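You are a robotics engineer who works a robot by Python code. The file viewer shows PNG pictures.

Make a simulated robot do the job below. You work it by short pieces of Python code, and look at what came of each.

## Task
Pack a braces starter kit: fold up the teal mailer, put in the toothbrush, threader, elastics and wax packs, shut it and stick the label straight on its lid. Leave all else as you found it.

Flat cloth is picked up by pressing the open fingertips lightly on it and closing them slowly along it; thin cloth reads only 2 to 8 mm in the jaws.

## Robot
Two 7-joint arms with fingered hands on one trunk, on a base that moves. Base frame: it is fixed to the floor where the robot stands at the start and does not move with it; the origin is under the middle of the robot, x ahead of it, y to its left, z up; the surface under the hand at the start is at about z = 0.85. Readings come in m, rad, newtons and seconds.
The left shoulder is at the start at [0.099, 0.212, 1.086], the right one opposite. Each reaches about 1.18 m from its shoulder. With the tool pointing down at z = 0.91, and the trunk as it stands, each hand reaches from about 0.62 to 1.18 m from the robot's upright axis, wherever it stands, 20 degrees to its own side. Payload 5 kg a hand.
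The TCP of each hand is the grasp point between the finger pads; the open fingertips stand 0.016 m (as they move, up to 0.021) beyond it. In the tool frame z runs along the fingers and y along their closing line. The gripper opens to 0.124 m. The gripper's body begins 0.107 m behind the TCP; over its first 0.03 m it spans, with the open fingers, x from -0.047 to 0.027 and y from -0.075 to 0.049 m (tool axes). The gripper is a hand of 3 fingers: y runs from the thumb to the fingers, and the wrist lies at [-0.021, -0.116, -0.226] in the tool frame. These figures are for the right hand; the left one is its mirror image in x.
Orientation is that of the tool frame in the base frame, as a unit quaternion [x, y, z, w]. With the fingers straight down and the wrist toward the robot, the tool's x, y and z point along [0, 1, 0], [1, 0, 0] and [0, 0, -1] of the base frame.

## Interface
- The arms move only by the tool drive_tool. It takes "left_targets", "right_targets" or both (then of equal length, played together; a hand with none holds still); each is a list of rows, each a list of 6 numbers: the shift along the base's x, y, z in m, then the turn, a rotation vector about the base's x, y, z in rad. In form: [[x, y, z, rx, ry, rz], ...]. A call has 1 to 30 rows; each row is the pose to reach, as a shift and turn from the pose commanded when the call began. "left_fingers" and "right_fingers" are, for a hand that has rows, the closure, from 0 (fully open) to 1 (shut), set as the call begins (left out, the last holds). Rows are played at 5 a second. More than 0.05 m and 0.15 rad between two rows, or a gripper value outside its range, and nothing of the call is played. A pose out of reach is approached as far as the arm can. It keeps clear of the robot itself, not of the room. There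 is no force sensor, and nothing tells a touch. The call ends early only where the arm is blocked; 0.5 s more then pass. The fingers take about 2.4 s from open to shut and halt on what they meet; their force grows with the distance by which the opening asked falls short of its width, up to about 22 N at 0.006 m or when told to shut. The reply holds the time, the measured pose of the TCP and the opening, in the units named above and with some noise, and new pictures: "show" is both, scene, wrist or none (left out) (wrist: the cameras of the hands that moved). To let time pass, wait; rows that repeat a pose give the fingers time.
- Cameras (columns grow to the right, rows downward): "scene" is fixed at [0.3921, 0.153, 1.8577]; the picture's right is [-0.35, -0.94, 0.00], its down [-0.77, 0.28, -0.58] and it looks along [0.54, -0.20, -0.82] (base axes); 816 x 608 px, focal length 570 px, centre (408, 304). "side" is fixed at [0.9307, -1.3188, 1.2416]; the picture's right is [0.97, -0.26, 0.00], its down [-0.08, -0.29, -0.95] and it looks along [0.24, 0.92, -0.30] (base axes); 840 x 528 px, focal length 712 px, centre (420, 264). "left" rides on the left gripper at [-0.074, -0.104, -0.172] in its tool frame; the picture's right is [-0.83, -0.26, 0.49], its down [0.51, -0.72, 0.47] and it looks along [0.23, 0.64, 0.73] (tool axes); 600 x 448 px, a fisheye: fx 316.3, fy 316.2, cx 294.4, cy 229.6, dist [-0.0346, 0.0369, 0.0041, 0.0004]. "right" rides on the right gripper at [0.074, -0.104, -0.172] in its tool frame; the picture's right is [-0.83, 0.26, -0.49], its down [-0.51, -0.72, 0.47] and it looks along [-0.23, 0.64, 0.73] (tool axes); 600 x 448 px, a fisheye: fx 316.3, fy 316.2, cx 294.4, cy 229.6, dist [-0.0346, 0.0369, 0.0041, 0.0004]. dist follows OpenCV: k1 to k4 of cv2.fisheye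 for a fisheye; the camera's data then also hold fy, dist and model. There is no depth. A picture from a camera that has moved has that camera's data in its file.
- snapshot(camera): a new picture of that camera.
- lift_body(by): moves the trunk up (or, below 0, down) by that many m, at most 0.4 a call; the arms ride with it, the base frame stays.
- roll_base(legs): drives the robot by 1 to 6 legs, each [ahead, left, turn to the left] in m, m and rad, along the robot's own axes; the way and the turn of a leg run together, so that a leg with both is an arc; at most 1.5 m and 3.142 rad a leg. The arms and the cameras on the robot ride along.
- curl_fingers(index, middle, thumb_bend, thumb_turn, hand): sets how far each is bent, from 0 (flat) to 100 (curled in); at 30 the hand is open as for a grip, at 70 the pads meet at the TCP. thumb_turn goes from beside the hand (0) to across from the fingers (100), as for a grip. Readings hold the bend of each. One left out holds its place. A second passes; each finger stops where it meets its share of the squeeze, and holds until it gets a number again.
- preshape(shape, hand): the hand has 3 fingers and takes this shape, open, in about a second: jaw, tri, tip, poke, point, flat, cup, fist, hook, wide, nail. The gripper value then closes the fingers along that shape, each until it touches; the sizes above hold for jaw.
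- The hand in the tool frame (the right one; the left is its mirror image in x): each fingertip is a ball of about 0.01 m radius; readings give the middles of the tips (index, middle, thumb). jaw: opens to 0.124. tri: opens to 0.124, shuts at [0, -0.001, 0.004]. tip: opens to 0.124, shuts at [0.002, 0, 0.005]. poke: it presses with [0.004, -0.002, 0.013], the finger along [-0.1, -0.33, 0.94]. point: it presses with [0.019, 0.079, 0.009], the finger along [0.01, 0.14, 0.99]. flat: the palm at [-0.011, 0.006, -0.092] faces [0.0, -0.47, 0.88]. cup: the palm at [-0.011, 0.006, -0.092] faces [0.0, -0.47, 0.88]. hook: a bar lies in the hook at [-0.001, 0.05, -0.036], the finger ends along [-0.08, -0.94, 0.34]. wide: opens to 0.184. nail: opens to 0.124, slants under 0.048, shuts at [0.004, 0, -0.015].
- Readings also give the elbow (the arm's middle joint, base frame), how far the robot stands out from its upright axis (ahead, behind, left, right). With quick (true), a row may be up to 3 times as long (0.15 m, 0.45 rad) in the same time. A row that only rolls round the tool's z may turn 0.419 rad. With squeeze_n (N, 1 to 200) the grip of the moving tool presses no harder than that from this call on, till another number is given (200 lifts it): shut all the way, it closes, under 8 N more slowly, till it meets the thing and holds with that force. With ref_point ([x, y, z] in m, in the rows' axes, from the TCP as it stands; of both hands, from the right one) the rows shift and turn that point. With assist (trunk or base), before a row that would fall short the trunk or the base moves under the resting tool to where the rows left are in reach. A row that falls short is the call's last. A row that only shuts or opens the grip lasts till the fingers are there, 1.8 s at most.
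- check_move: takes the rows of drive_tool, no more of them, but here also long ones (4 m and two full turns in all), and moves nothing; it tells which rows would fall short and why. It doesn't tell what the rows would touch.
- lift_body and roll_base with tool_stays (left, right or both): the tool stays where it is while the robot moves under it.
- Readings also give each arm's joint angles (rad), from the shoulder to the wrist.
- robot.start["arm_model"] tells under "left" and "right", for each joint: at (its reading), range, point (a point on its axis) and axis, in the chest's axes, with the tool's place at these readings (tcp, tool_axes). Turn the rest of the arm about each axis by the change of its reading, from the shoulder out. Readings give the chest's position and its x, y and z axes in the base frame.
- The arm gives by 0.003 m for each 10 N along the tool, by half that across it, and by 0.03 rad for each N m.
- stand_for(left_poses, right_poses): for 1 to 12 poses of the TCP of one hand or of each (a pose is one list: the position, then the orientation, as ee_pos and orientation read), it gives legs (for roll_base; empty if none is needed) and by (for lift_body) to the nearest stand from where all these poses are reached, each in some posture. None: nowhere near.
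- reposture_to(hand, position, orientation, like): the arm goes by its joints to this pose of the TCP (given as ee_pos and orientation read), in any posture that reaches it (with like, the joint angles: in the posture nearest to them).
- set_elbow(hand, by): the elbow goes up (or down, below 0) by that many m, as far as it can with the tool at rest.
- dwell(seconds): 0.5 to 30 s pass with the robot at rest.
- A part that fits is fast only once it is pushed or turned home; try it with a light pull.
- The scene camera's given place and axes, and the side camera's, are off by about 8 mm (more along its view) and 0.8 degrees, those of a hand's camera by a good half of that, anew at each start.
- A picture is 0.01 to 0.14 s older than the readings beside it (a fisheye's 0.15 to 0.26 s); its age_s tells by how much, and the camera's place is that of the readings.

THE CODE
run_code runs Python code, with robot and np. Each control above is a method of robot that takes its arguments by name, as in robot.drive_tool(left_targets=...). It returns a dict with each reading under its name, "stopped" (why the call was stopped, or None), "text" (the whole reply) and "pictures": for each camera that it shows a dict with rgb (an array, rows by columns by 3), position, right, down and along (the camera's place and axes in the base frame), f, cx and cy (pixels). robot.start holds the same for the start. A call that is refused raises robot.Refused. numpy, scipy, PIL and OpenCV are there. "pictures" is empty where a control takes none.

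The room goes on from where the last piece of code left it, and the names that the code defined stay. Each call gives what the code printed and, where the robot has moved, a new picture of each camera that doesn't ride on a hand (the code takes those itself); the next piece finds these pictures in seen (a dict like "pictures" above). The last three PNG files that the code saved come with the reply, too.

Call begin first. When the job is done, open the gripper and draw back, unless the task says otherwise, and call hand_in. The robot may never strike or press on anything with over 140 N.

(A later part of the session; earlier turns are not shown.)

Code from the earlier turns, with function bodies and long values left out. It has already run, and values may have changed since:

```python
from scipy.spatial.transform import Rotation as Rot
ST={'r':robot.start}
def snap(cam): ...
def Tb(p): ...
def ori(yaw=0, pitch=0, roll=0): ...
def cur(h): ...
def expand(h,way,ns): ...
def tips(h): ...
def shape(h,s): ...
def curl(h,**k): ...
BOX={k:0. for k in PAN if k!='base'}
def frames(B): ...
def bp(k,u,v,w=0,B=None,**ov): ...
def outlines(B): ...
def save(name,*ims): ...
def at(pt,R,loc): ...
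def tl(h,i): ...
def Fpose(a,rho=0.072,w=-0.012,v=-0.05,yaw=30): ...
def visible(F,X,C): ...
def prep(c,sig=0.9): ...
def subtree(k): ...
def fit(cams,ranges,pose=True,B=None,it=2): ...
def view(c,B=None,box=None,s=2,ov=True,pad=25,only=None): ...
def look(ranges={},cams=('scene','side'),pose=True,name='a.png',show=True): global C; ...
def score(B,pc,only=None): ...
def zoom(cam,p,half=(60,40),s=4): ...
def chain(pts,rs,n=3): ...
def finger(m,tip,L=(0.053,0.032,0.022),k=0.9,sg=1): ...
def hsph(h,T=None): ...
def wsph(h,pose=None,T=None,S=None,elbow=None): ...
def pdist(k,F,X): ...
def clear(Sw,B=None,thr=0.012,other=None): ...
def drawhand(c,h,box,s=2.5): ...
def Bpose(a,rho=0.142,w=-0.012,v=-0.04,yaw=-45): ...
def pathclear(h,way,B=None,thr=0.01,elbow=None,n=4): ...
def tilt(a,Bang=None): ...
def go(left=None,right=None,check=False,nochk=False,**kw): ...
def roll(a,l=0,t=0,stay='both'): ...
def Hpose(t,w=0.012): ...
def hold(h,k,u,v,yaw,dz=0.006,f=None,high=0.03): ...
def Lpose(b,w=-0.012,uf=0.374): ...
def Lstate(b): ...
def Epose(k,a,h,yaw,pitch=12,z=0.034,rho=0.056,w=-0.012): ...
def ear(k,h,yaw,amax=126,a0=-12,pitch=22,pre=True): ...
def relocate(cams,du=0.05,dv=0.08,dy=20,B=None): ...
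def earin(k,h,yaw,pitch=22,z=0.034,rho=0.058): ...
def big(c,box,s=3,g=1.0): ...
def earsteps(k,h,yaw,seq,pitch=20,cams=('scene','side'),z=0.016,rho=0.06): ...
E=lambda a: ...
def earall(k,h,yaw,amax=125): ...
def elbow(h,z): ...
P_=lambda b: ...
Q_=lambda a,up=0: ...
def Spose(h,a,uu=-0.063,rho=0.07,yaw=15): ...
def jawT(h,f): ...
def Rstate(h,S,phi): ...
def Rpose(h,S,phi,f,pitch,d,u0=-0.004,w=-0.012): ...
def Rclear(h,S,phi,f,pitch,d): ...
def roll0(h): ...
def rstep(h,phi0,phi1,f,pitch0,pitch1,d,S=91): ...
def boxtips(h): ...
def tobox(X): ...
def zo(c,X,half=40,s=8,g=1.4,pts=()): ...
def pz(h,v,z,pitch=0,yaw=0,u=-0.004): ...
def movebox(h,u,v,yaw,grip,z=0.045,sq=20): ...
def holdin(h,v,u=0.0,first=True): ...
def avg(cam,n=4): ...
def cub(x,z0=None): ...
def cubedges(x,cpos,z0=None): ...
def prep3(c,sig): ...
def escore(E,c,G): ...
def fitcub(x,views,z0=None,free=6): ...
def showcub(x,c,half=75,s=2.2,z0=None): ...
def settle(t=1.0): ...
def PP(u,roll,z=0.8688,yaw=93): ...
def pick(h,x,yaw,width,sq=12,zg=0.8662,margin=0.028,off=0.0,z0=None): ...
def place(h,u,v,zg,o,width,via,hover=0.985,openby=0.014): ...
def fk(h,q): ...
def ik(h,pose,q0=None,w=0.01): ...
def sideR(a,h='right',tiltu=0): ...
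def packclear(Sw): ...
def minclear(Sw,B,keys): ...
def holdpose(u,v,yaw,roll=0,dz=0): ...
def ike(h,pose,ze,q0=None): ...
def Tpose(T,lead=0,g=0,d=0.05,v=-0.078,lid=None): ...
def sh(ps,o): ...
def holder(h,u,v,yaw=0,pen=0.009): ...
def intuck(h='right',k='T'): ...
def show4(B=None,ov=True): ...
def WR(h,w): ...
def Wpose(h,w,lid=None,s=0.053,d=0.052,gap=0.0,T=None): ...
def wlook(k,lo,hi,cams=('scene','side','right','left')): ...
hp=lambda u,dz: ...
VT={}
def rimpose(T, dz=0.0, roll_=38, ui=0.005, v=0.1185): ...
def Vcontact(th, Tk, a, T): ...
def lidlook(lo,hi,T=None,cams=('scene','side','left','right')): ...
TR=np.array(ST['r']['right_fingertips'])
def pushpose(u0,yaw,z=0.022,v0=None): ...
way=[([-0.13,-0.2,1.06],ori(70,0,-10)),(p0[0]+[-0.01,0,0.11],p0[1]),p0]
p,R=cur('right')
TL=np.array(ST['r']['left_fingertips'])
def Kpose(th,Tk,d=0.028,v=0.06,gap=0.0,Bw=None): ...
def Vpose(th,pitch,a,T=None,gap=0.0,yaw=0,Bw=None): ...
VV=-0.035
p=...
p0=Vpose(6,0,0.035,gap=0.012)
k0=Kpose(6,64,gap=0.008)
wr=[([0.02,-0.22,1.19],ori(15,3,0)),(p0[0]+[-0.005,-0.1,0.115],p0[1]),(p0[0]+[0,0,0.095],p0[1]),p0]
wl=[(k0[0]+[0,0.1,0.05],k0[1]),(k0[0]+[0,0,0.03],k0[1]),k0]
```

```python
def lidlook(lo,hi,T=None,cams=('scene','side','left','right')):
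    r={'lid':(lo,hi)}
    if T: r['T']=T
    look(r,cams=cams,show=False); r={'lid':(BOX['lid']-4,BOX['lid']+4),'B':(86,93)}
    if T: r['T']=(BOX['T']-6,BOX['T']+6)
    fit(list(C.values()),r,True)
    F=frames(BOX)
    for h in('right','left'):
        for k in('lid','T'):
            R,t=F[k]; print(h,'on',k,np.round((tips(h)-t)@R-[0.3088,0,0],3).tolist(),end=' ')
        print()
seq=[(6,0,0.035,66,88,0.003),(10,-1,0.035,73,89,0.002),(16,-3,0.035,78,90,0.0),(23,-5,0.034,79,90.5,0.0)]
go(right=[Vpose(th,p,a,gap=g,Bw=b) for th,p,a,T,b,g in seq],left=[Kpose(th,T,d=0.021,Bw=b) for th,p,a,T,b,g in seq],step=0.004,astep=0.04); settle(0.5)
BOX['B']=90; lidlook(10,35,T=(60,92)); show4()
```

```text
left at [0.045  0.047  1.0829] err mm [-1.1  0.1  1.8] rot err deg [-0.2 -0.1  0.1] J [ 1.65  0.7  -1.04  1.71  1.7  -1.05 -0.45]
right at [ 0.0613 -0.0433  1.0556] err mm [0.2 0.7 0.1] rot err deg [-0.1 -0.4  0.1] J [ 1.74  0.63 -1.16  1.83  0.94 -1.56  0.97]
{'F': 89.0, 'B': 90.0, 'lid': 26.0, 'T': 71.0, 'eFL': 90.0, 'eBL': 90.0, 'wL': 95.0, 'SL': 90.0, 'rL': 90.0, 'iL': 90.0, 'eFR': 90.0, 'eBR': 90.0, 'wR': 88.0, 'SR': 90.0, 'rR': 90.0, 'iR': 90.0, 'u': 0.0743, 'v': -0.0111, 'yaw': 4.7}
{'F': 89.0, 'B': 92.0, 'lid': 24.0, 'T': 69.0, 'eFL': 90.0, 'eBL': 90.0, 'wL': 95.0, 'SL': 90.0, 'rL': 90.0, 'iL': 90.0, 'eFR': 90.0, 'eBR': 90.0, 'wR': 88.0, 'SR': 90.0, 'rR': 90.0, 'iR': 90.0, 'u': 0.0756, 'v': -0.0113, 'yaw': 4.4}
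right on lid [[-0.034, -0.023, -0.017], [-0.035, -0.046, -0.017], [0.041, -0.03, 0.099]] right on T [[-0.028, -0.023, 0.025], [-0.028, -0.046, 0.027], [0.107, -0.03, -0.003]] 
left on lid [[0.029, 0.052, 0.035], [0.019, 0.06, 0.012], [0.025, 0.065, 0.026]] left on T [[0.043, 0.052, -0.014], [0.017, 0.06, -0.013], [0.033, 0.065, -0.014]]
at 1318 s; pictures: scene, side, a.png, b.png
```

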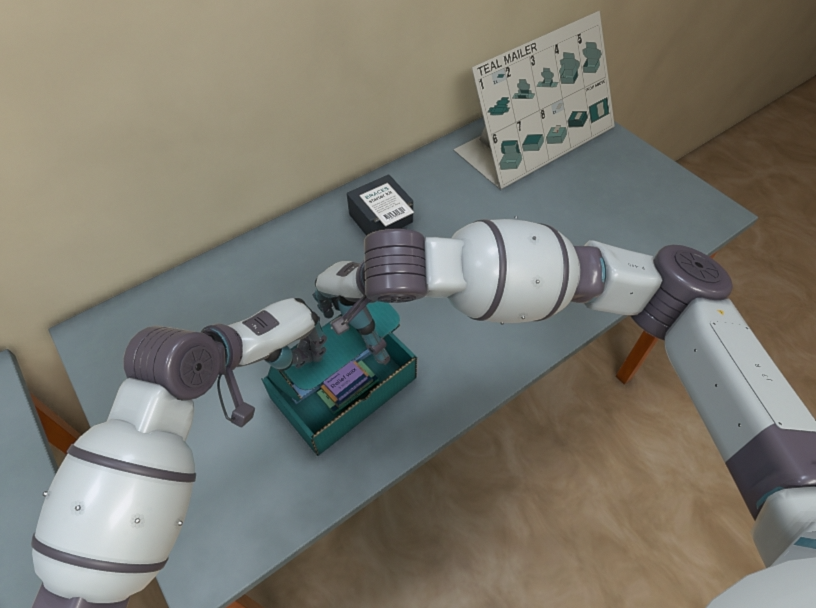

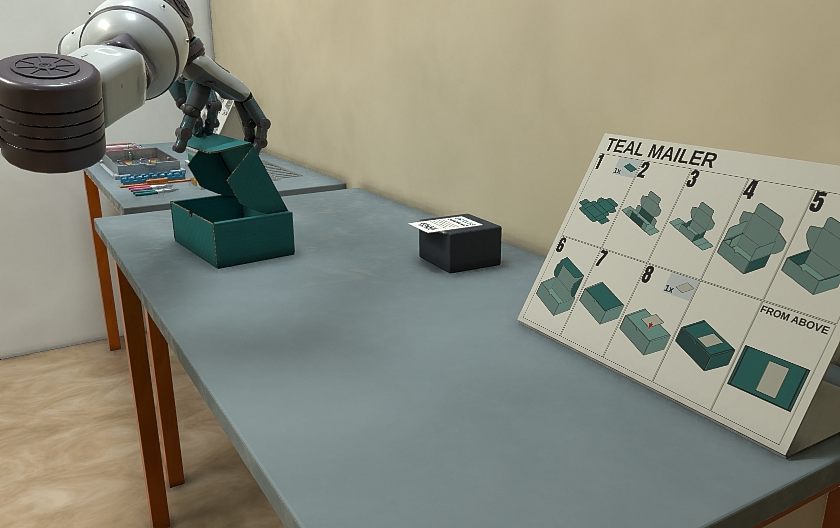

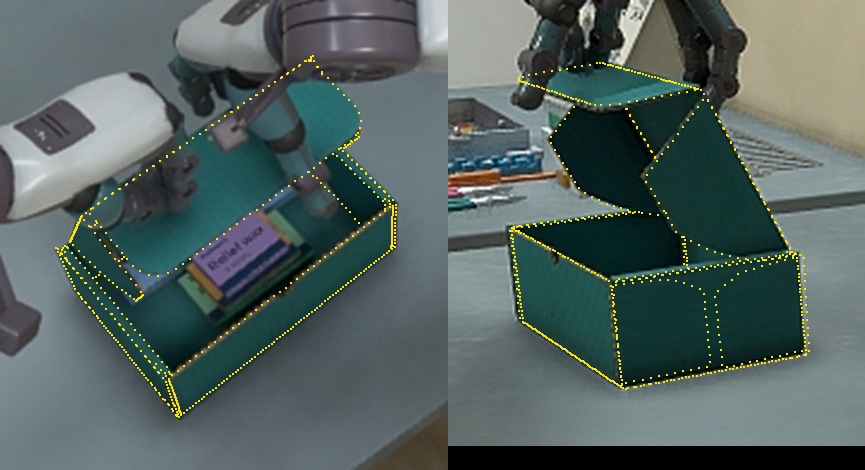

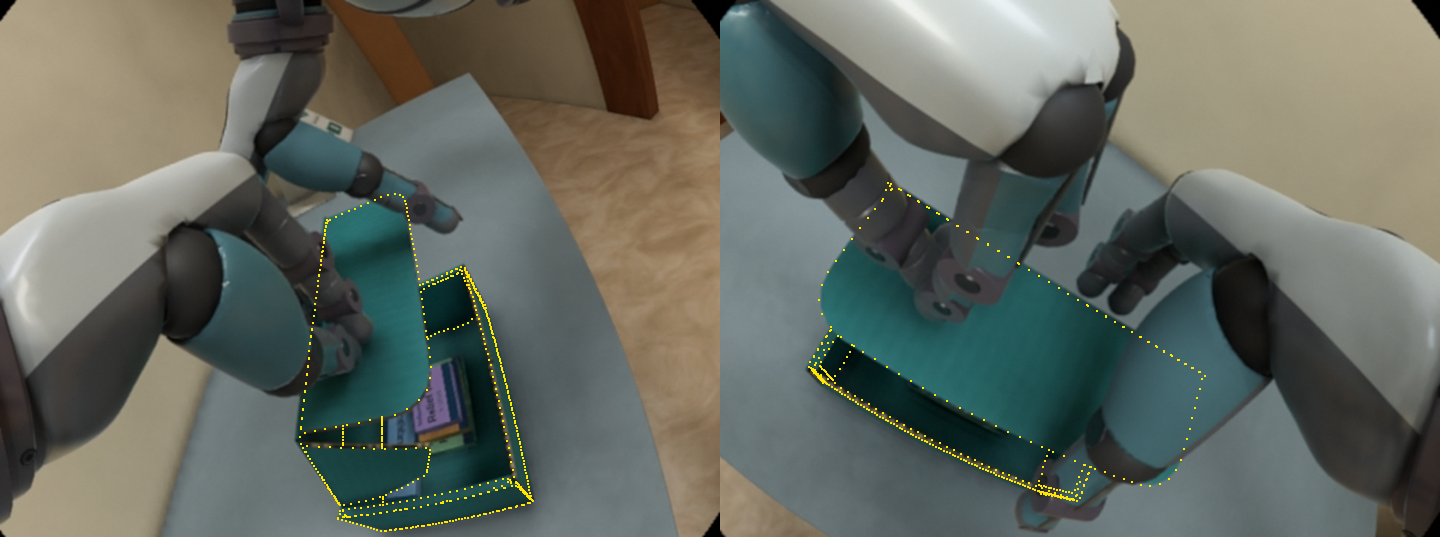

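```python
BOX.update(B=91,lid=25,u=0.0742,v=-0.0112,yaw=4.55)
seq=[(28,-6,0.034,72),(34,-7,0.032,72),(40,-8,0.031,71)]
go(right=[Vpose(th,p,a) for th,p,a,T in seq],left=[Kpose(th,T,d=0.02) for th,p,a,T in seq],step=0.004,astep=0.04,quiet=True); settle(0.5)
lidlook(30,50,T=(60,85))
if abs(BOX['u']-0.074)<0.008 and abs(BOX['lid']+BOX['B']-131)<5:
    BOX['B']=91
    seq=[(44,-9,0.03,70),(49,-10,0.03,68)]
    go(right=[Vpose(th,p,a) for th,p,a,T in seq],left=[Kpose(th,T,d=0.02) for th,p,a,T in seq],step=0.004,astep=0.04,quiet=True); settle(0.5)
    lidlook(40,58,T=(60,85))
show4()
```

```text
{'F': 89.0, 'B': 91.0, 'lid': 40.0, 'T': 69.0, 'eFL': 90.0, 'eBL': 90.0, 'wL': 95.0, 'SL': 90.0, 'rL': 90.0, 'iL': 90.0, 'eFR': 90.0, 'eBR': 90.0, 'wR': 88.0, 'SR': 90.0, 'rR': 90.0, 'iR': 90.0, 'u': 0.0738, 'v': -0.0114, 'yaw': 4.6}
{'F': 89.0, 'B': 92.0, 'lid': 40.0, 'T': 68.0, 'eFL': 90.0, 'eBL': 90.0, 'wL': 95.0, 'SL': 90.0, 'rL': 90.0, 'iL': 90.0, 'eFR': 90.0, 'eBR': 90.0, 'wR': 88.0, 'SR': 90.0, 'rR': 90.0, 'iR': 90.0, 'u': 0.0766, 'v': -0.0113, 'yaw': 4.3}
right on lid [[-0.029, -0.024, -0.011], [-0.031, -0.047, -0.011], [0.08, -0.031, 0.073]] right on T [[-0.022, -0.024, 0.023], [-0.021, -0.047, 0.024], [0.098, -0.031, -0.047]] 
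left on lid [[0.036, 0.052, 0.032], [0.02, 0.06, 0.012], [0.031, 0.065, 0.025]] left on T [[0.043, 0.052, -0.022], [0.019, 0.06, -0.014], [0.035, 0.065, -0.019]] 
{'F': 89.0, 'B': 91.0, 'lid': 49.0, 'T': 70.0, 'eFL': 90.0, 'eBL': 90.0, 'wL': 95.0, 'SL': 90.0, 'rL': 90.0, 'iL': 90.0, 'eFR': 90.0, 'eBR': 90.0, 'wR': 88.0, 'SR': 90.0, 'rR': 90.0, 'iR': 90.0, 'u': 0.0761, 'v': -0.011, 'yaw': 4.4}
{'F': 89.0, 'B': 92.0, 'lid': 48.0, 'T': 68.0, 'eFL': 90.0, 'eBL': 90.0, 'wL': 95.0, 'SL': 90.0, 'rL': 90.0, 'iL': 90.0, 'eFR': 90.0, 'eBR': 90.0, 'wR': 88.0, 'SR': 90.0, 'rR': 90.0, 'iR': 90.0, 'u': 0.0778, 'v': -0.0109, 'yaw': 4.0}
right on lid [[-0.029, -0.025, -0.013], [-0.03, -0.048, -0.012], [0.094, -0.032, 0.051]] right on T [[-0.023, -0.025, 0.022], [-0.023, -0.048, 0.023], [0.082, -0.032, -0.068]] 
left on lid [[0.039, 0.051, 0.03], [0.022, 0.059, 0.012], [0.033, 0.064, 0.024]] left on T [[0.043, 0.051, -0.025], [0.019, 0.059, -0.015], [0.035, 0.064, -0.021]]
at 1323 s; pictures: scene, side, a.png, b.png
```

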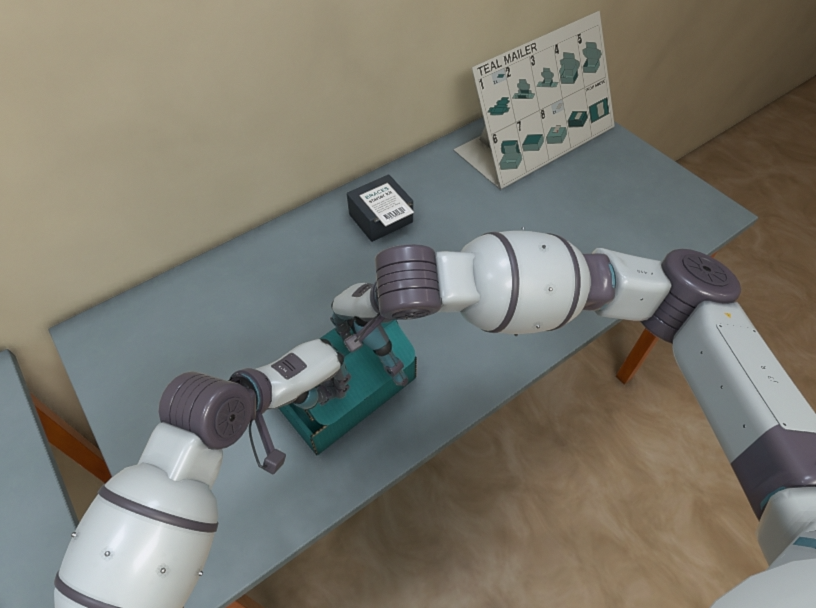

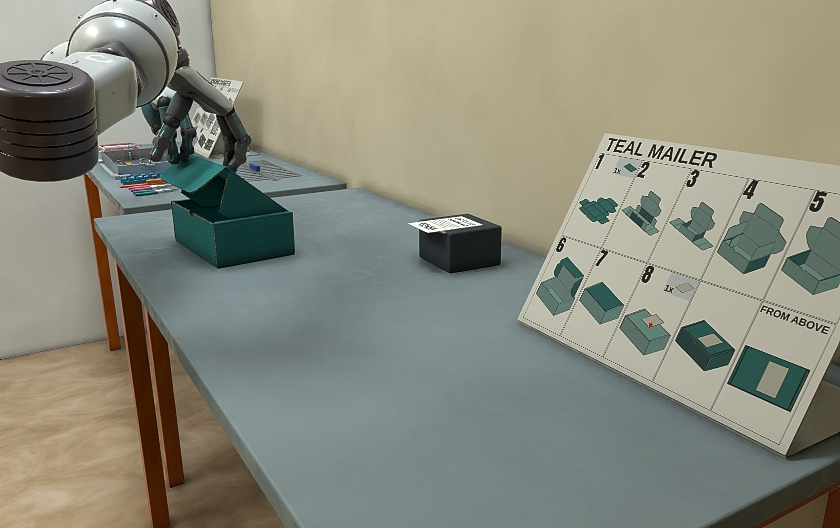

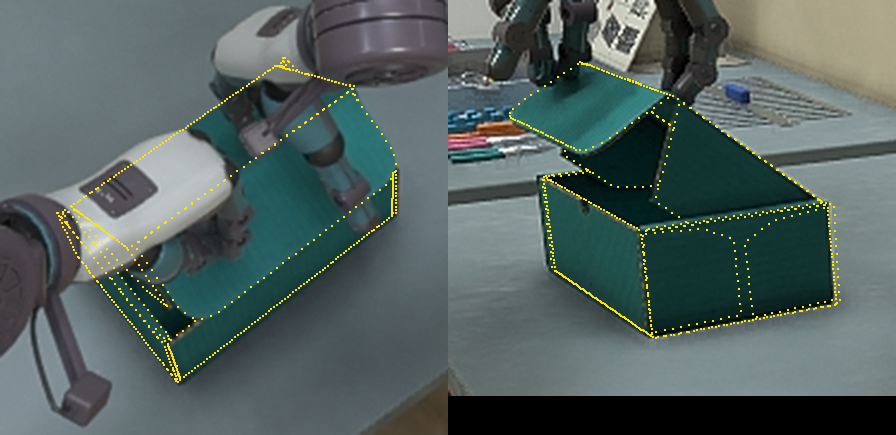

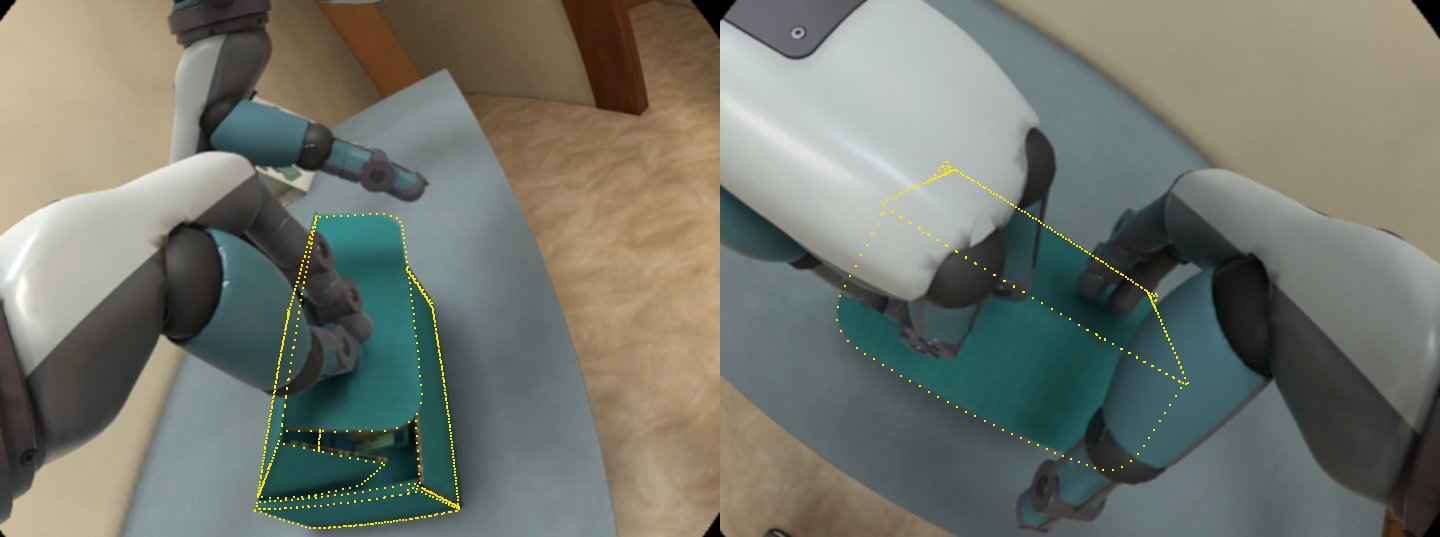

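```python
BOX.update(B=91,lid=49,T=68,u=0.076,v=-0.011,yaw=4.3)
curl('right',thumb_bend=62); settle(0.8); VT[62]=np.array(ST['r']['right_fingertips']); print(VT[62],clear(wsph('right'),thr=0.02,other=wsph('left')))
def VC(th,Tk,a):
    p,d=Vcontact(th,Tk,a,VT[62]); print('pitch',p,'d',round(d,4)); return Vpose(th,p,a,VT[62])
pl,Rl=cur('left'); n=frames(BOX)['T'][0][:,2]
go(right=[VC(50.5,69,0.033),VC(52,74,0.036)],left=[(pl,Rl),(pl-n*0.004,Rl)],step=0.003,astep=0.03,quiet=True)
go(left=[(pl-n*0.015,Rl),(pl-n*0.03+[0,0.03,0.02],Rl),(pl+[0,0.14,0.06],Rl)],step=0.01,quiet=True); settle(0.5)
lidlook(42,60,T=(62,88)); show4()
```

```text
right {'thumb_bend': 62} [40.0, 40.0, 63.0, 100.0] [[0.0082, 0.0557, 0.0047], [-0.0151, 0.0559, 0.0061], [-0.0015, -0.0272, 0.0051]]
[[ 0.0082  0.0557  0.0047]
 [-0.0151  0.0559  0.0061]
 [ 0.     -0.0231  0.0042]] middle-lid:1 index-lid:2 thumb-T:16
pitch 2.5 d 0.0465
pitch 5.0 d 0.0453
{'F': 89.0, 'B': 91.0, 'lid': 50.0, 'T': 66.0, 'eFL': 90.0, 'eBL': 90.0, 'wL': 95.0, 'SL': 90.0, 'rL': 90.0, 'iL': 90.0, 'eFR': 90.0, 'eBR': 90.0, 'wR': 88.0, 'SR': 90.0, 'rR': 90.0, 'iR': 90.0, 'u': 0.0755, 'v': -0.0104, 'yaw': 4.5}
{'F': 89.0, 'B': 91.0, 'lid': 50.0, 'T': 66.0, 'eFL': 90.0, 'eBL': 90.0, 'wL': 95.0, 'SL': 90.0, 'rL': 90.0, 'iL': 90.0, 'eFR': 90.0, 'eBR': 90.0, 'wR': 88.0, 'SR': 90.0, 'rR': 90.0, 'iR': 90.0, 'u': 0.0755, 'v': -0.0104, 'yaw': 4.5}
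right on lid [[-0.034, -0.024, -0.01], [-0.035, -0.048, -0.008], [0.029, -0.029, 0.037]] right on T [[-0.023, -0.024, 0.027], [-0.022, -0.048, 0.029], [0.046, -0.029, -0.011]] 
left on lid [[0.067, 0.191, -0.026], [0.049, 0.198, -0.044], [0.06, 0.204, -0.032]] left on T [[0.003, 0.191, -0.072], [-0.02, 0.198, -0.062], [-0.005, 0.204, -0.068]]
at 1333 s; pictures: scene, side, a.png, b.png
```

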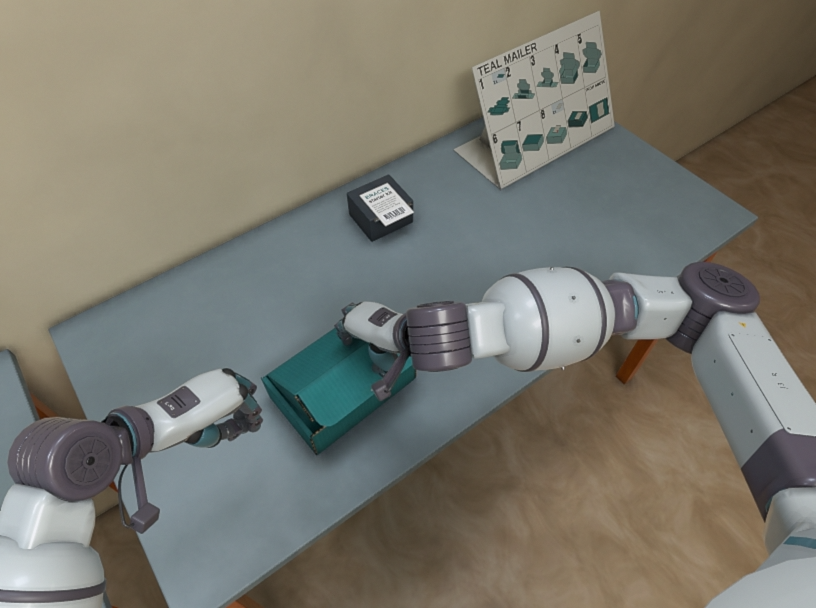

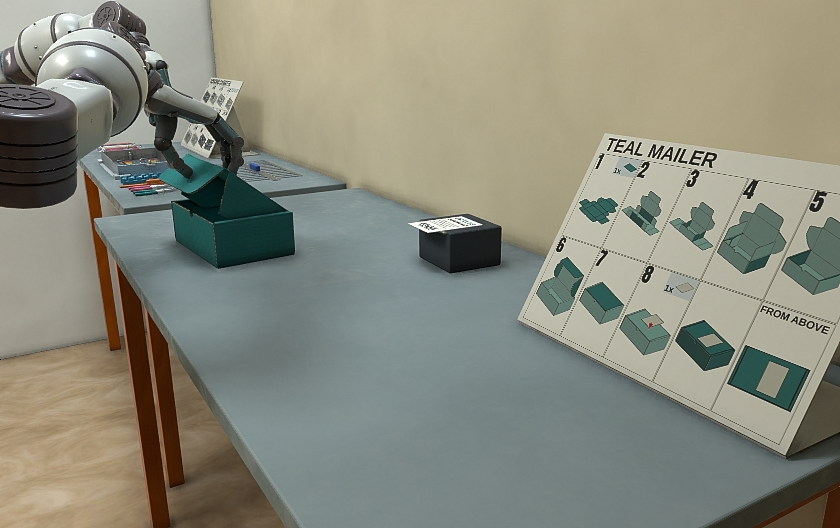

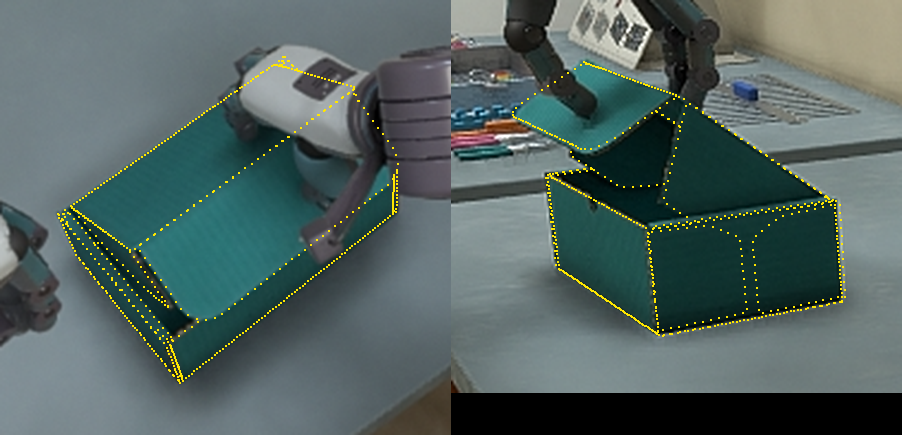

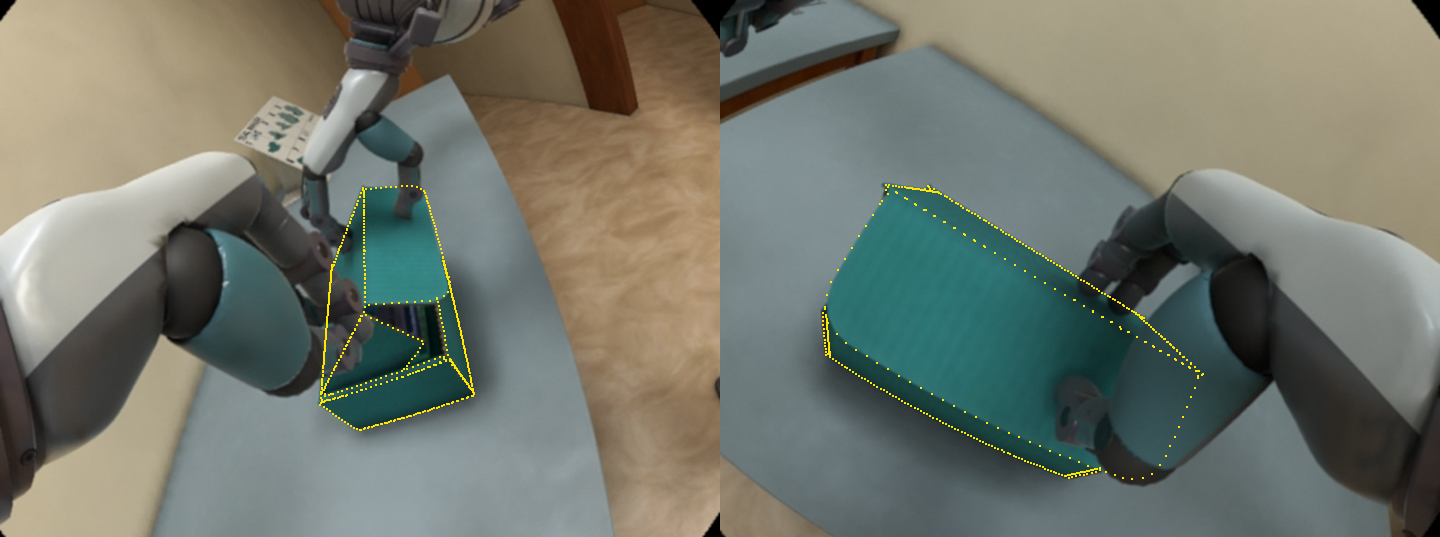

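```python
go(left=cur('left'),lf=0.0,quiet=True); settle(2.2); TLo=np.array(ST['r']['left_fingertips'])
def stoppose(gap=0.0,z=0.022,v=-0.015):
    R=ori(-90,0,-10); d=R.apply(TLo[0]-TLo[2]); R=Rot.from_euler('z',BOX['yaw']-np.degrees(np.arctan2(d[0],-d[1]))+1.0,degrees=True)*R
    return at(bp('base',0.0776+0.0115+gap,v,z),R,(TLo[0]+TLo[2])/2)
s0=stoppose(0.015); print(tobox(stoppose()[0]+stoppose()[1].apply(TLo)).round(4),s0[1].apply([0,0,1]))
wl=[([0.2,0.2,1.06],s0[1]),(s0[0]+[0.02,0.06,0.13],s0[1]),(s0[0]+[0.01,0,0.08],s0[1]),s0]
Rw=wsph('right'); S=hsph('left')
for i,ps in enumerate(expand('left',wl,[3]*4)): print(i,clear(wsph('left',ps,S=S,elbow=np.array([-0.2,0.48,1.15])),thr=0.02,other=Rw))
go(left=wl+[stoppose()],check=True)
```

```text
[[ 0.0903 -0.0859  0.0215]
 [ 0.1133 -0.0855  0.0161]
 [ 0.0879  0.0559  0.0225]] [-0.1716 -0.0267 -0.9848]
0 
1 
2 
3 
4 
5 
6 
7 
8 
9 
10 thumb-B:19
11 middle-TABLE:7 index-TABLE:12 thumb-TABLE:13 thumb-B:15 index-B:18 thumb-lid:19
every row is in reach
left fingertips at the last pose, as now bent (base frame): [[1.024, 0.059, 0.873], [1.045, 0.068, 0.868], [0.969, 0.19, 0.874]]
at 1341 s; pictures: scene, side
```

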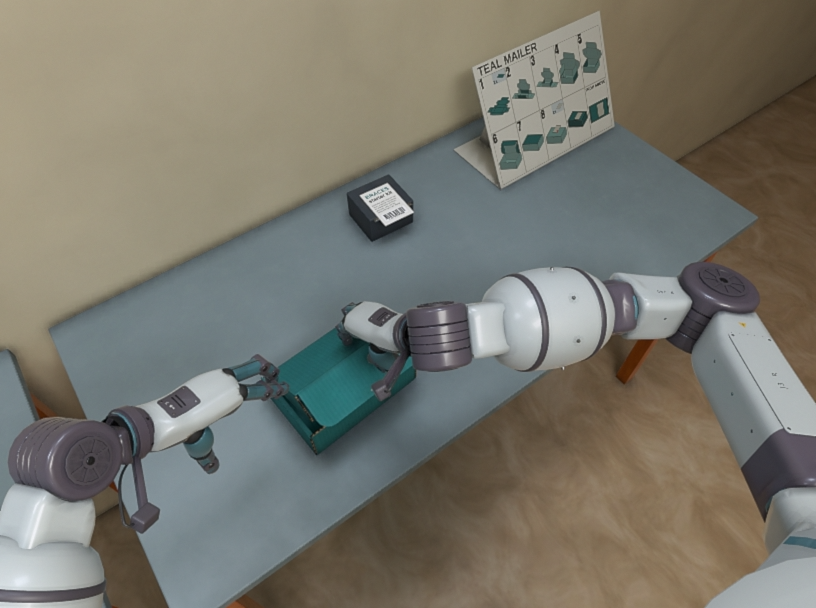

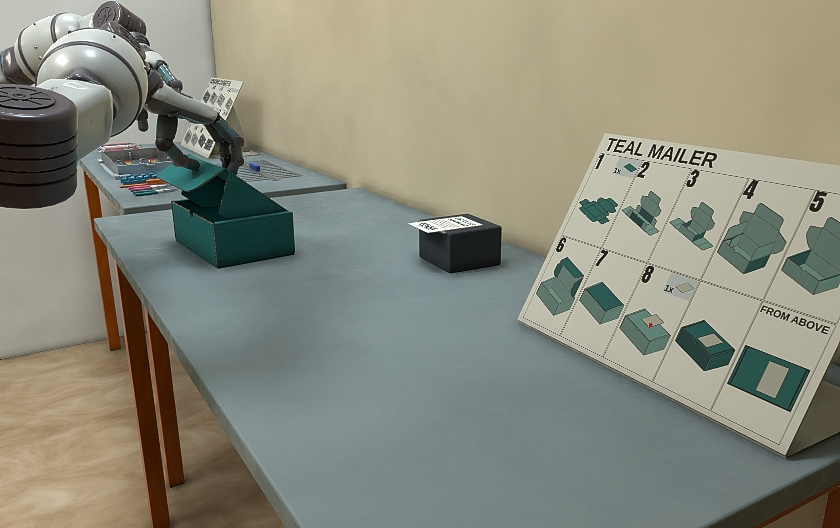

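```python
print(ST['r']['right_fingertips'],ST['r']['right_bend'])
def stoppose(gap=0.0,z=0.024,v=-0.015):
    R=ori(-90,0,-10); d=R.apply(TLo[0]-TLo[2]); R=Rot.from_euler('z',BOX['yaw']-np.degrees(np.arctan2(d[0],-d[1]))-0.7,degrees=True)*R
    return at(bp('base',0.0776+0.0115+gap,v,z),R,(TLo[0]+TLo[2])/2)
s0=stoppose(0.015)
wl=[([0.2,0.2,1.06],s0[1]),(s0[0]+[0.02,0.06,0.13],s0[1]),(s0[0]+[0.01,0,0.08],s0[1]),s0]
go(left=wl[:3],step=0.025,quiet=True); go(left=wl[3],step=0.012); settle(0.5)
lidlook(44,58,T=(60,85)); boxtips('left'); show4(); print(ST['r']['right_fingertips'],ST['r']['right_bend'],Tb(ST['r']['left_elbow']))
```

```text
[[0.0069, 0.0556, 0.0069], [-0.0159, 0.0561, 0.0035], [0.0001, -0.008, -0.0163]] [40.0, 40.0, 100.0, 100.0]
left at [ 0.1855 -0.0167  0.8784] err mm [-0.6  0.5  0.6] rot err deg [-0.1 -0.1 -0.3] J [ 1.7   0.15 -1.17  0.67  1.75 -1.32 -1.01]
{'F': 89.0, 'B': 91.0, 'lid': 50.0, 'T': 60.0, 'eFL': 90.0, 'eBL': 90.0, 'wL': 95.0, 'SL': 90.0, 'rL': 90.0, 'iL': 90.0, 'eFR': 90.0, 'eBR': 90.0, 'wR': 88.0, 'SR': 90.0, 'rR': 90.0, 'iR': 90.0, 'u': 0.0754, 'v': -0.0109, 'yaw': 4.0}
{'F': 89.0, 'B': 91.0, 'lid': 50.0, 'T': 60.0, 'eFL': 90.0, 'eBL': 90.0, 'wL': 95.0, 'SL': 90.0, 'rL': 90.0, 'iL': 90.0, 'eFR': 90.0, 'eBR': 90.0, 'wR': 88.0, 'SR': 90.0, 'rR': 90.0, 'iR': 90.0, 'u': 0.0754, 'v': -0.0109, 'yaw': 4.0}
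right on lid [[-0.036, -0.024, -0.009], [-0.035, -0.048, -0.01], [0.026, -0.028, 0.016]] right on T [[-0.026, -0.024, 0.026], [-0.026, -0.048, 0.026], [0.027, -0.028, -0.015]] 
left on lid [[-0.208, -0.084, 0.028], [-0.229, -0.084, 0.018], [-0.209, 0.058, 0.027]] left on T [[-0.079, -0.084, 0.194], [-0.099, -0.084, 0.208], [-0.081, 0.058, 0.194]] 
err [-0.7  0.3  0.2] [[0.1031, -0.0842, 0.0238], [0.126, -0.0844, 0.0185], [0.1044, 0.0577, 0.0245]] 0.118
[[0.008, 0.056, 0.0056], [-0.0161, 0.0563, 0.005], [0.0039, -0.0061, -0.0192]] [40.0, 40.0, 100.0, 100.0] [-0.1759  0.2808  1.1275]
at 1351 s; pictures: scene, side, a.png, b.png
```

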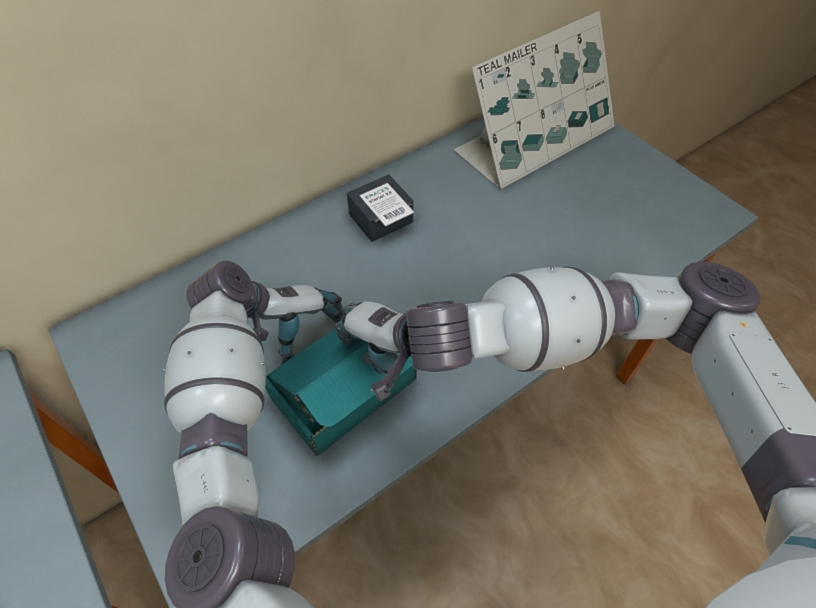

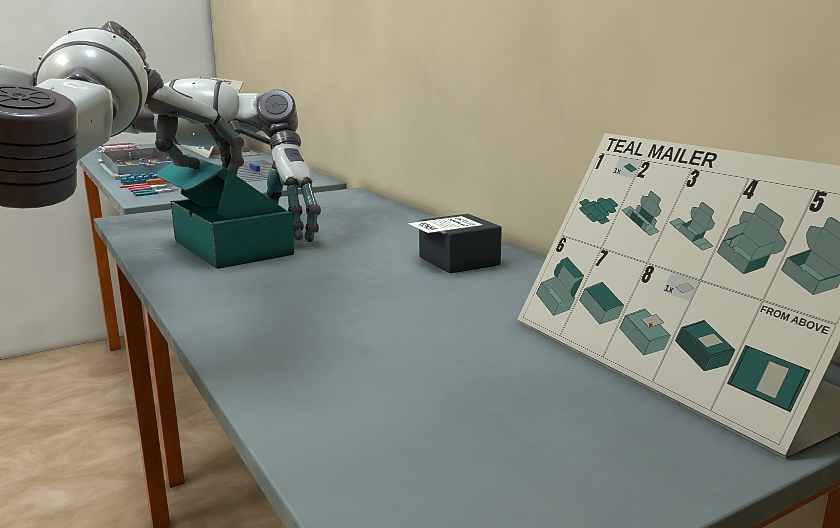

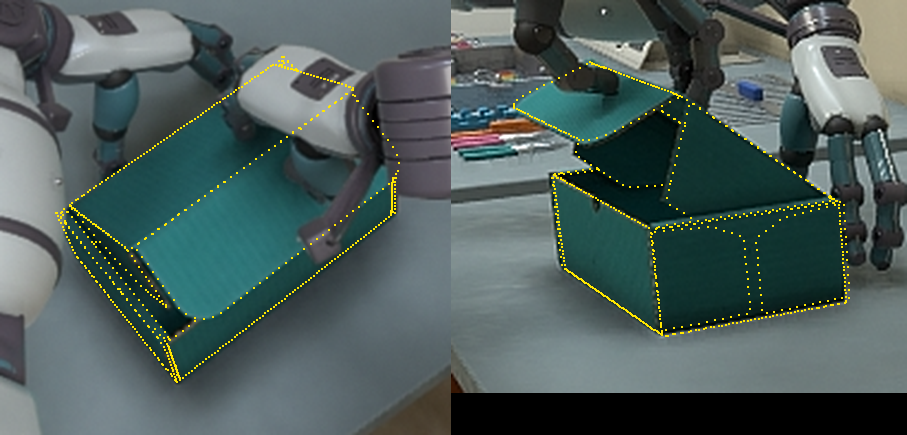

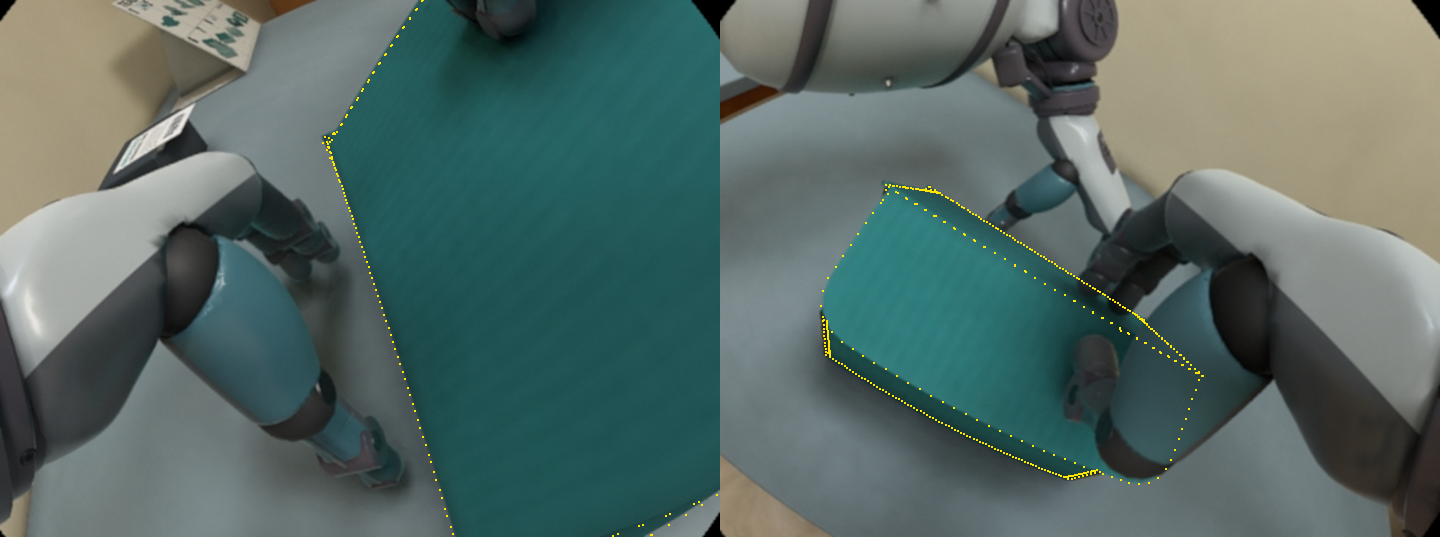

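```python
BOX.update(yaw=4.3,u=0.0755,v=-0.0107)
go(left=stoppose(0.001),step=0.004,quiet=True)
Tn=np.array([[0.008,0.056,0.0053],[-0.0155,0.056,0.0053],[0,-0.057,0.004]])
go(right=Vpose(51,-6,0.036,Tn,gap=-0.002),step=0.004,astep=0.04,quiet=True)
go(right=cur('right'),rf=0.25,quiet=True); settle(1.5); print(ST['r']['right_fingertips'],ST['r']['right_bend'],ST['r']['right_shape'])
FV=0.45; TV=jawT('right',FV)
go(right=Vpose(51,-6,0.036,TV,gap=-0.002),rf=FV,step=0.007,quiet=True); settle(1.0); print(ST['r']['right_fingertips'],ST['r']['right_bend'])
lidlook(44,58,T=(52,85)); boxtips('left'); show4()
```

```text
[[0.0096, 0.0564, 0.0047], [-0.0157, 0.0563, 0.0051], [0.0003, -0.0573, 0.0035]] [40.0, 40.0, 41.0, 99.0] jaw
[[0.0074, 0.0413, 0.0055], [-0.0149, 0.0424, 0.0044], [-0.0004, -0.0409, 0.0034]] [50.0, 49.0, 49.0, 100.0]
{'F': 89.0, 'B': 91.0, 'lid': 48.0, 'T': 67.0, 'eFL': 90.0, 'eBL': 90.0, 'wL': 95.0, 'SL': 90.0, 'rL': 90.0, 'iL': 90.0, 'eFR': 90.0, 'eBR': 90.0, 'wR': 88.0, 'SR': 90.0, 'rR': 90.0, 'iR': 90.0, 'u': 0.0661, 'v': -0.0112, 'yaw': 2.8}
{'F': 89.0, 'B': 91.0, 'lid': 48.0, 'T': 67.0, 'eFL': 90.0, 'eBL': 90.0, 'wL': 95.0, 'SL': 90.0, 'rL': 90.0, 'iL': 90.0, 'eFR': 90.0, 'eBR': 90.0, 'wR': 88.0, 'SR': 90.0, 'rR': 90.0, 'iR': 90.0, 'u': 0.0661, 'v': -0.0112, 'yaw': 2.8}
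right on lid [[-0.04, -0.024, -0.009], [-0.041, -0.046, -0.011], [0.028, -0.034, 0.037]] right on T [[-0.024, -0.024, 0.033], [-0.026, -0.046, 0.033], [0.045, -0.034, -0.012]] 
left on lid [[-0.207, -0.083, 0.028], [-0.228, -0.082, 0.017], [-0.205, 0.059, 0.029]] left on T [[-0.055, -0.083, 0.202], [-0.073, -0.082, 0.217], [-0.054, 0.059, 0.2]] 
err [-0.5  0.8 -0. ] [[0.1004, -0.0827, 0.0236], [0.1233, -0.0824, 0.0183], [0.0986, 0.0591, 0.0243]] 0.118
at 1360 s; pictures: scene, side, a.png, b.png
```

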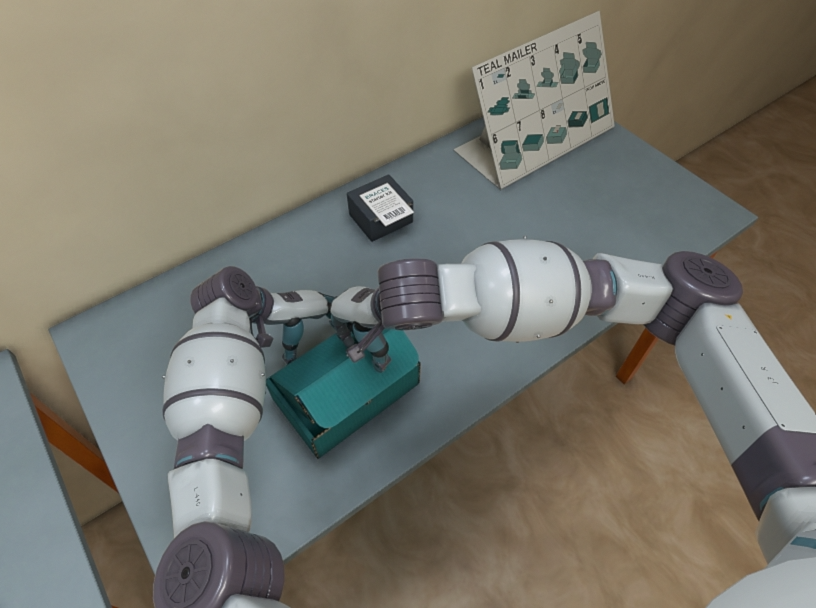

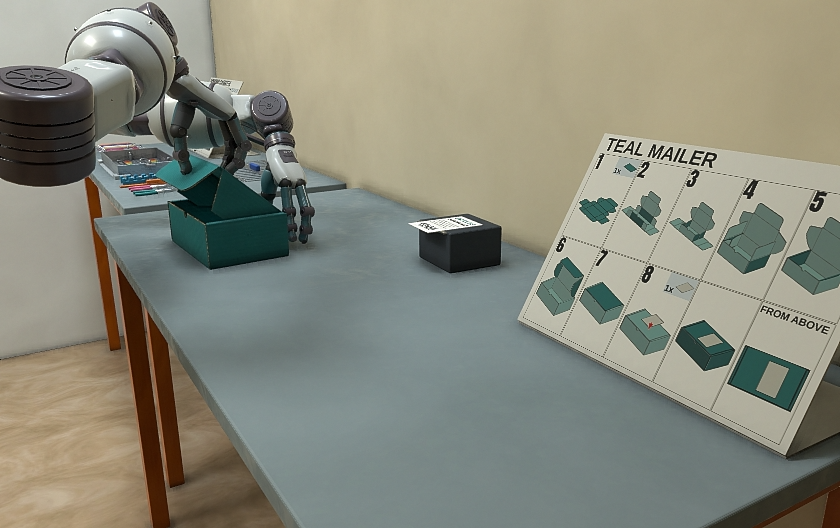

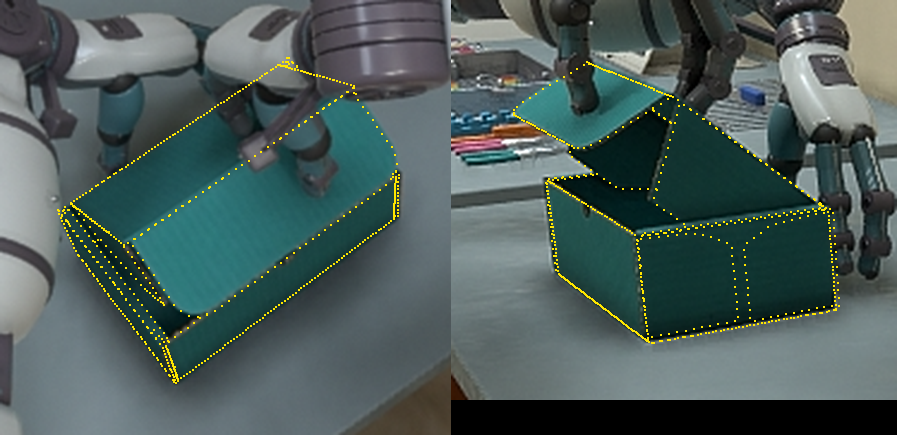

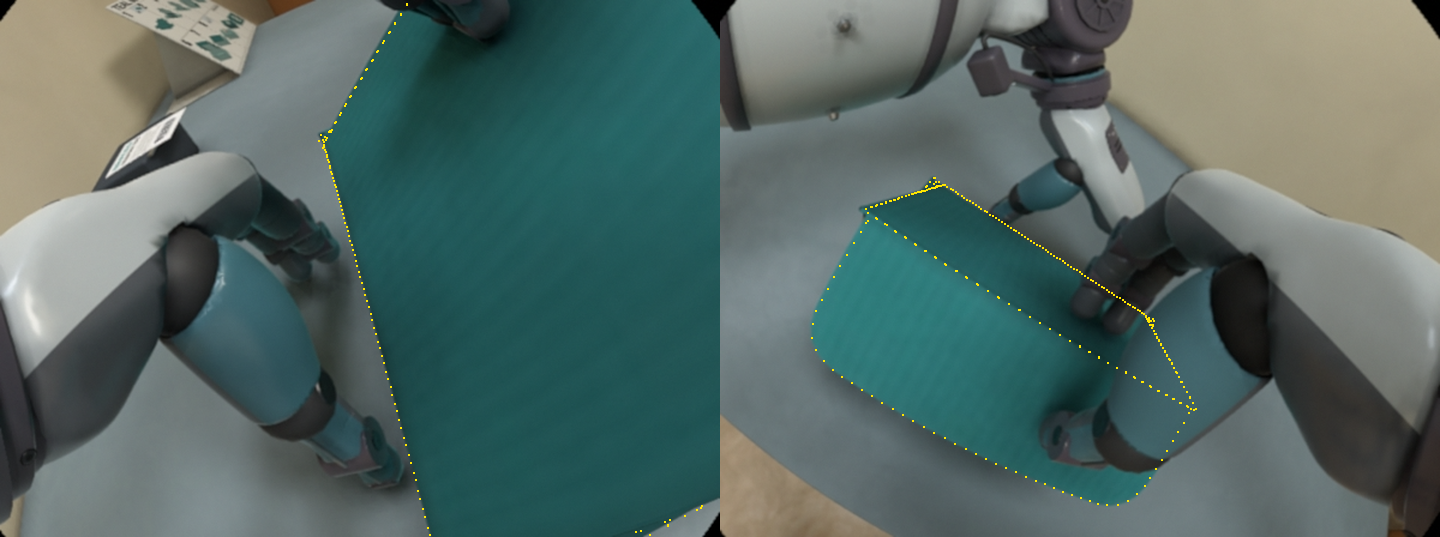

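```python
go(left=stoppose(0.0),step=0.004,quiet=True); settle(0.5)
TV=np.array(ST['r']['right_fingertips'])
def VC(th,Tk,a,pr=True):
    best=None
    for p in np.arange(-30,45,0.25):
        ps=Vpose(th,p,a,TV,gap=-0.0015); Rk,tk=frames({**BOX,'lid':th,'T':Tk})['T']; q=(ps[0]+ps[1].apply(TV[2])-tk)@Rk
        e=abs(q[2]+0.0115)
        if q[0]>0.3088 and(best is None or e<best[0]): best=(e,p,q[0]-0.3088,ps)
    if pr: print(th,Tk,'pitch',best[1],'d',round(best[2],4),'tip',tobox(bp('T',0.386,0,lid=th,T=Tk)).round(4))
    return best[3]
way=[VC(49,73,0.042),VC(50,82,0.045),VC(51,91,0.049),VC(52,99,0.053)]
Lw=wsph('left'); print(clear(wsph('right',way[-1]),{**BOX,'lid':52,'T':99},0.02,other=Lw))
go(right=way,step=0.003,astep=0.03); settle(0.5)
lidlook(44,60,T=(85,112)); boxtips('left'); show4(); print(ST['r']['right_fingertips'],Tb(ST['r']['right_elbow']))
```

```text
49 73 pitch -4.75 d 0.0367 tip [-0.1039 -0.      0.1368]
50 82 pitch -1.0 d 0.0368 tip [-0.0973 -0.      0.1242]
51 91 pitch 2.25 d 0.037 tip [-0.0889  0.      0.1132]
52 99 pitch 4.75 d 0.0374 tip [-0.0802  0.      0.1046]
middle-lid:-2 index-lid:-1 thumb-T:0
right at [ 0.0333 -0.0441  1.0034] err mm [-0.8 -0.6  0.8] rot err deg [0.3 0.4 0.2] J [ 1.64  0.71 -1.22  2.01  0.7  -1.47  1.13]
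{'F': 89.0, 'B': 91.0, 'lid': 53.0, 'T': 85.0, 'eFL': 90.0, 'eBL': 90.0, 'wL': 95.0, 'SL': 90.0, 'rL': 90.0, 'iL': 90.0, 'eFR': 90.0, 'eBR': 90.0, 'wR': 88.0, 'SR': 90.0, 'rR': 90.0, 'iR': 90.0, 'u': 0.0703, 'v': -0.0091, 'yaw': 2.6}
{'F': 89.0, 'B': 91.0, 'lid': 53.0, 'T': 83.0, 'eFL': 90.0, 'eBL': 90.0, 'wL': 95.0, 'SL': 90.0, 'rL': 90.0, 'iL': 90.0, 'eFR': 90.0, 'eBR': 90.0, 'wR': 88.0, 'SR': 90.0, 'rR': 90.0, 'iR': 90.0, 'u': 0.0706, 'v': -0.0085, 'yaw': 2.5}
right on lid [[-0.054, -0.026, -0.013], [-0.053, -0.05, -0.013], [0.015, -0.035, 0.045]] right on T [[-0.019, -0.026, 0.052], [-0.019, -0.05, 0.051], [0.046, -0.035, -0.01]] 
left on lid [[-0.193, -0.088, 0.043], [-0.215, -0.088, 0.034], [-0.194, 0.054, 0.041]] left on T [[0.019, -0.088, 0.197], [0.007, -0.088, 0.217], [0.017, 0.054, 0.197]] 
err [ 1.4  0.2 -0.7] [[0.0854, -0.0879, 0.0228], [0.1083, -0.0881, 0.0174], [0.0872, 0.0543, 0.0237]] 0.118
[[0.0073, 0.0441, 0.0053], [-0.0164, 0.0437, 0.0049], [-0.0001, -0.0456, 0.0042]] [-0.2815 -0.4673  1.1329]
at 1368 s; pictures: scene, side, a.png, b.png
```

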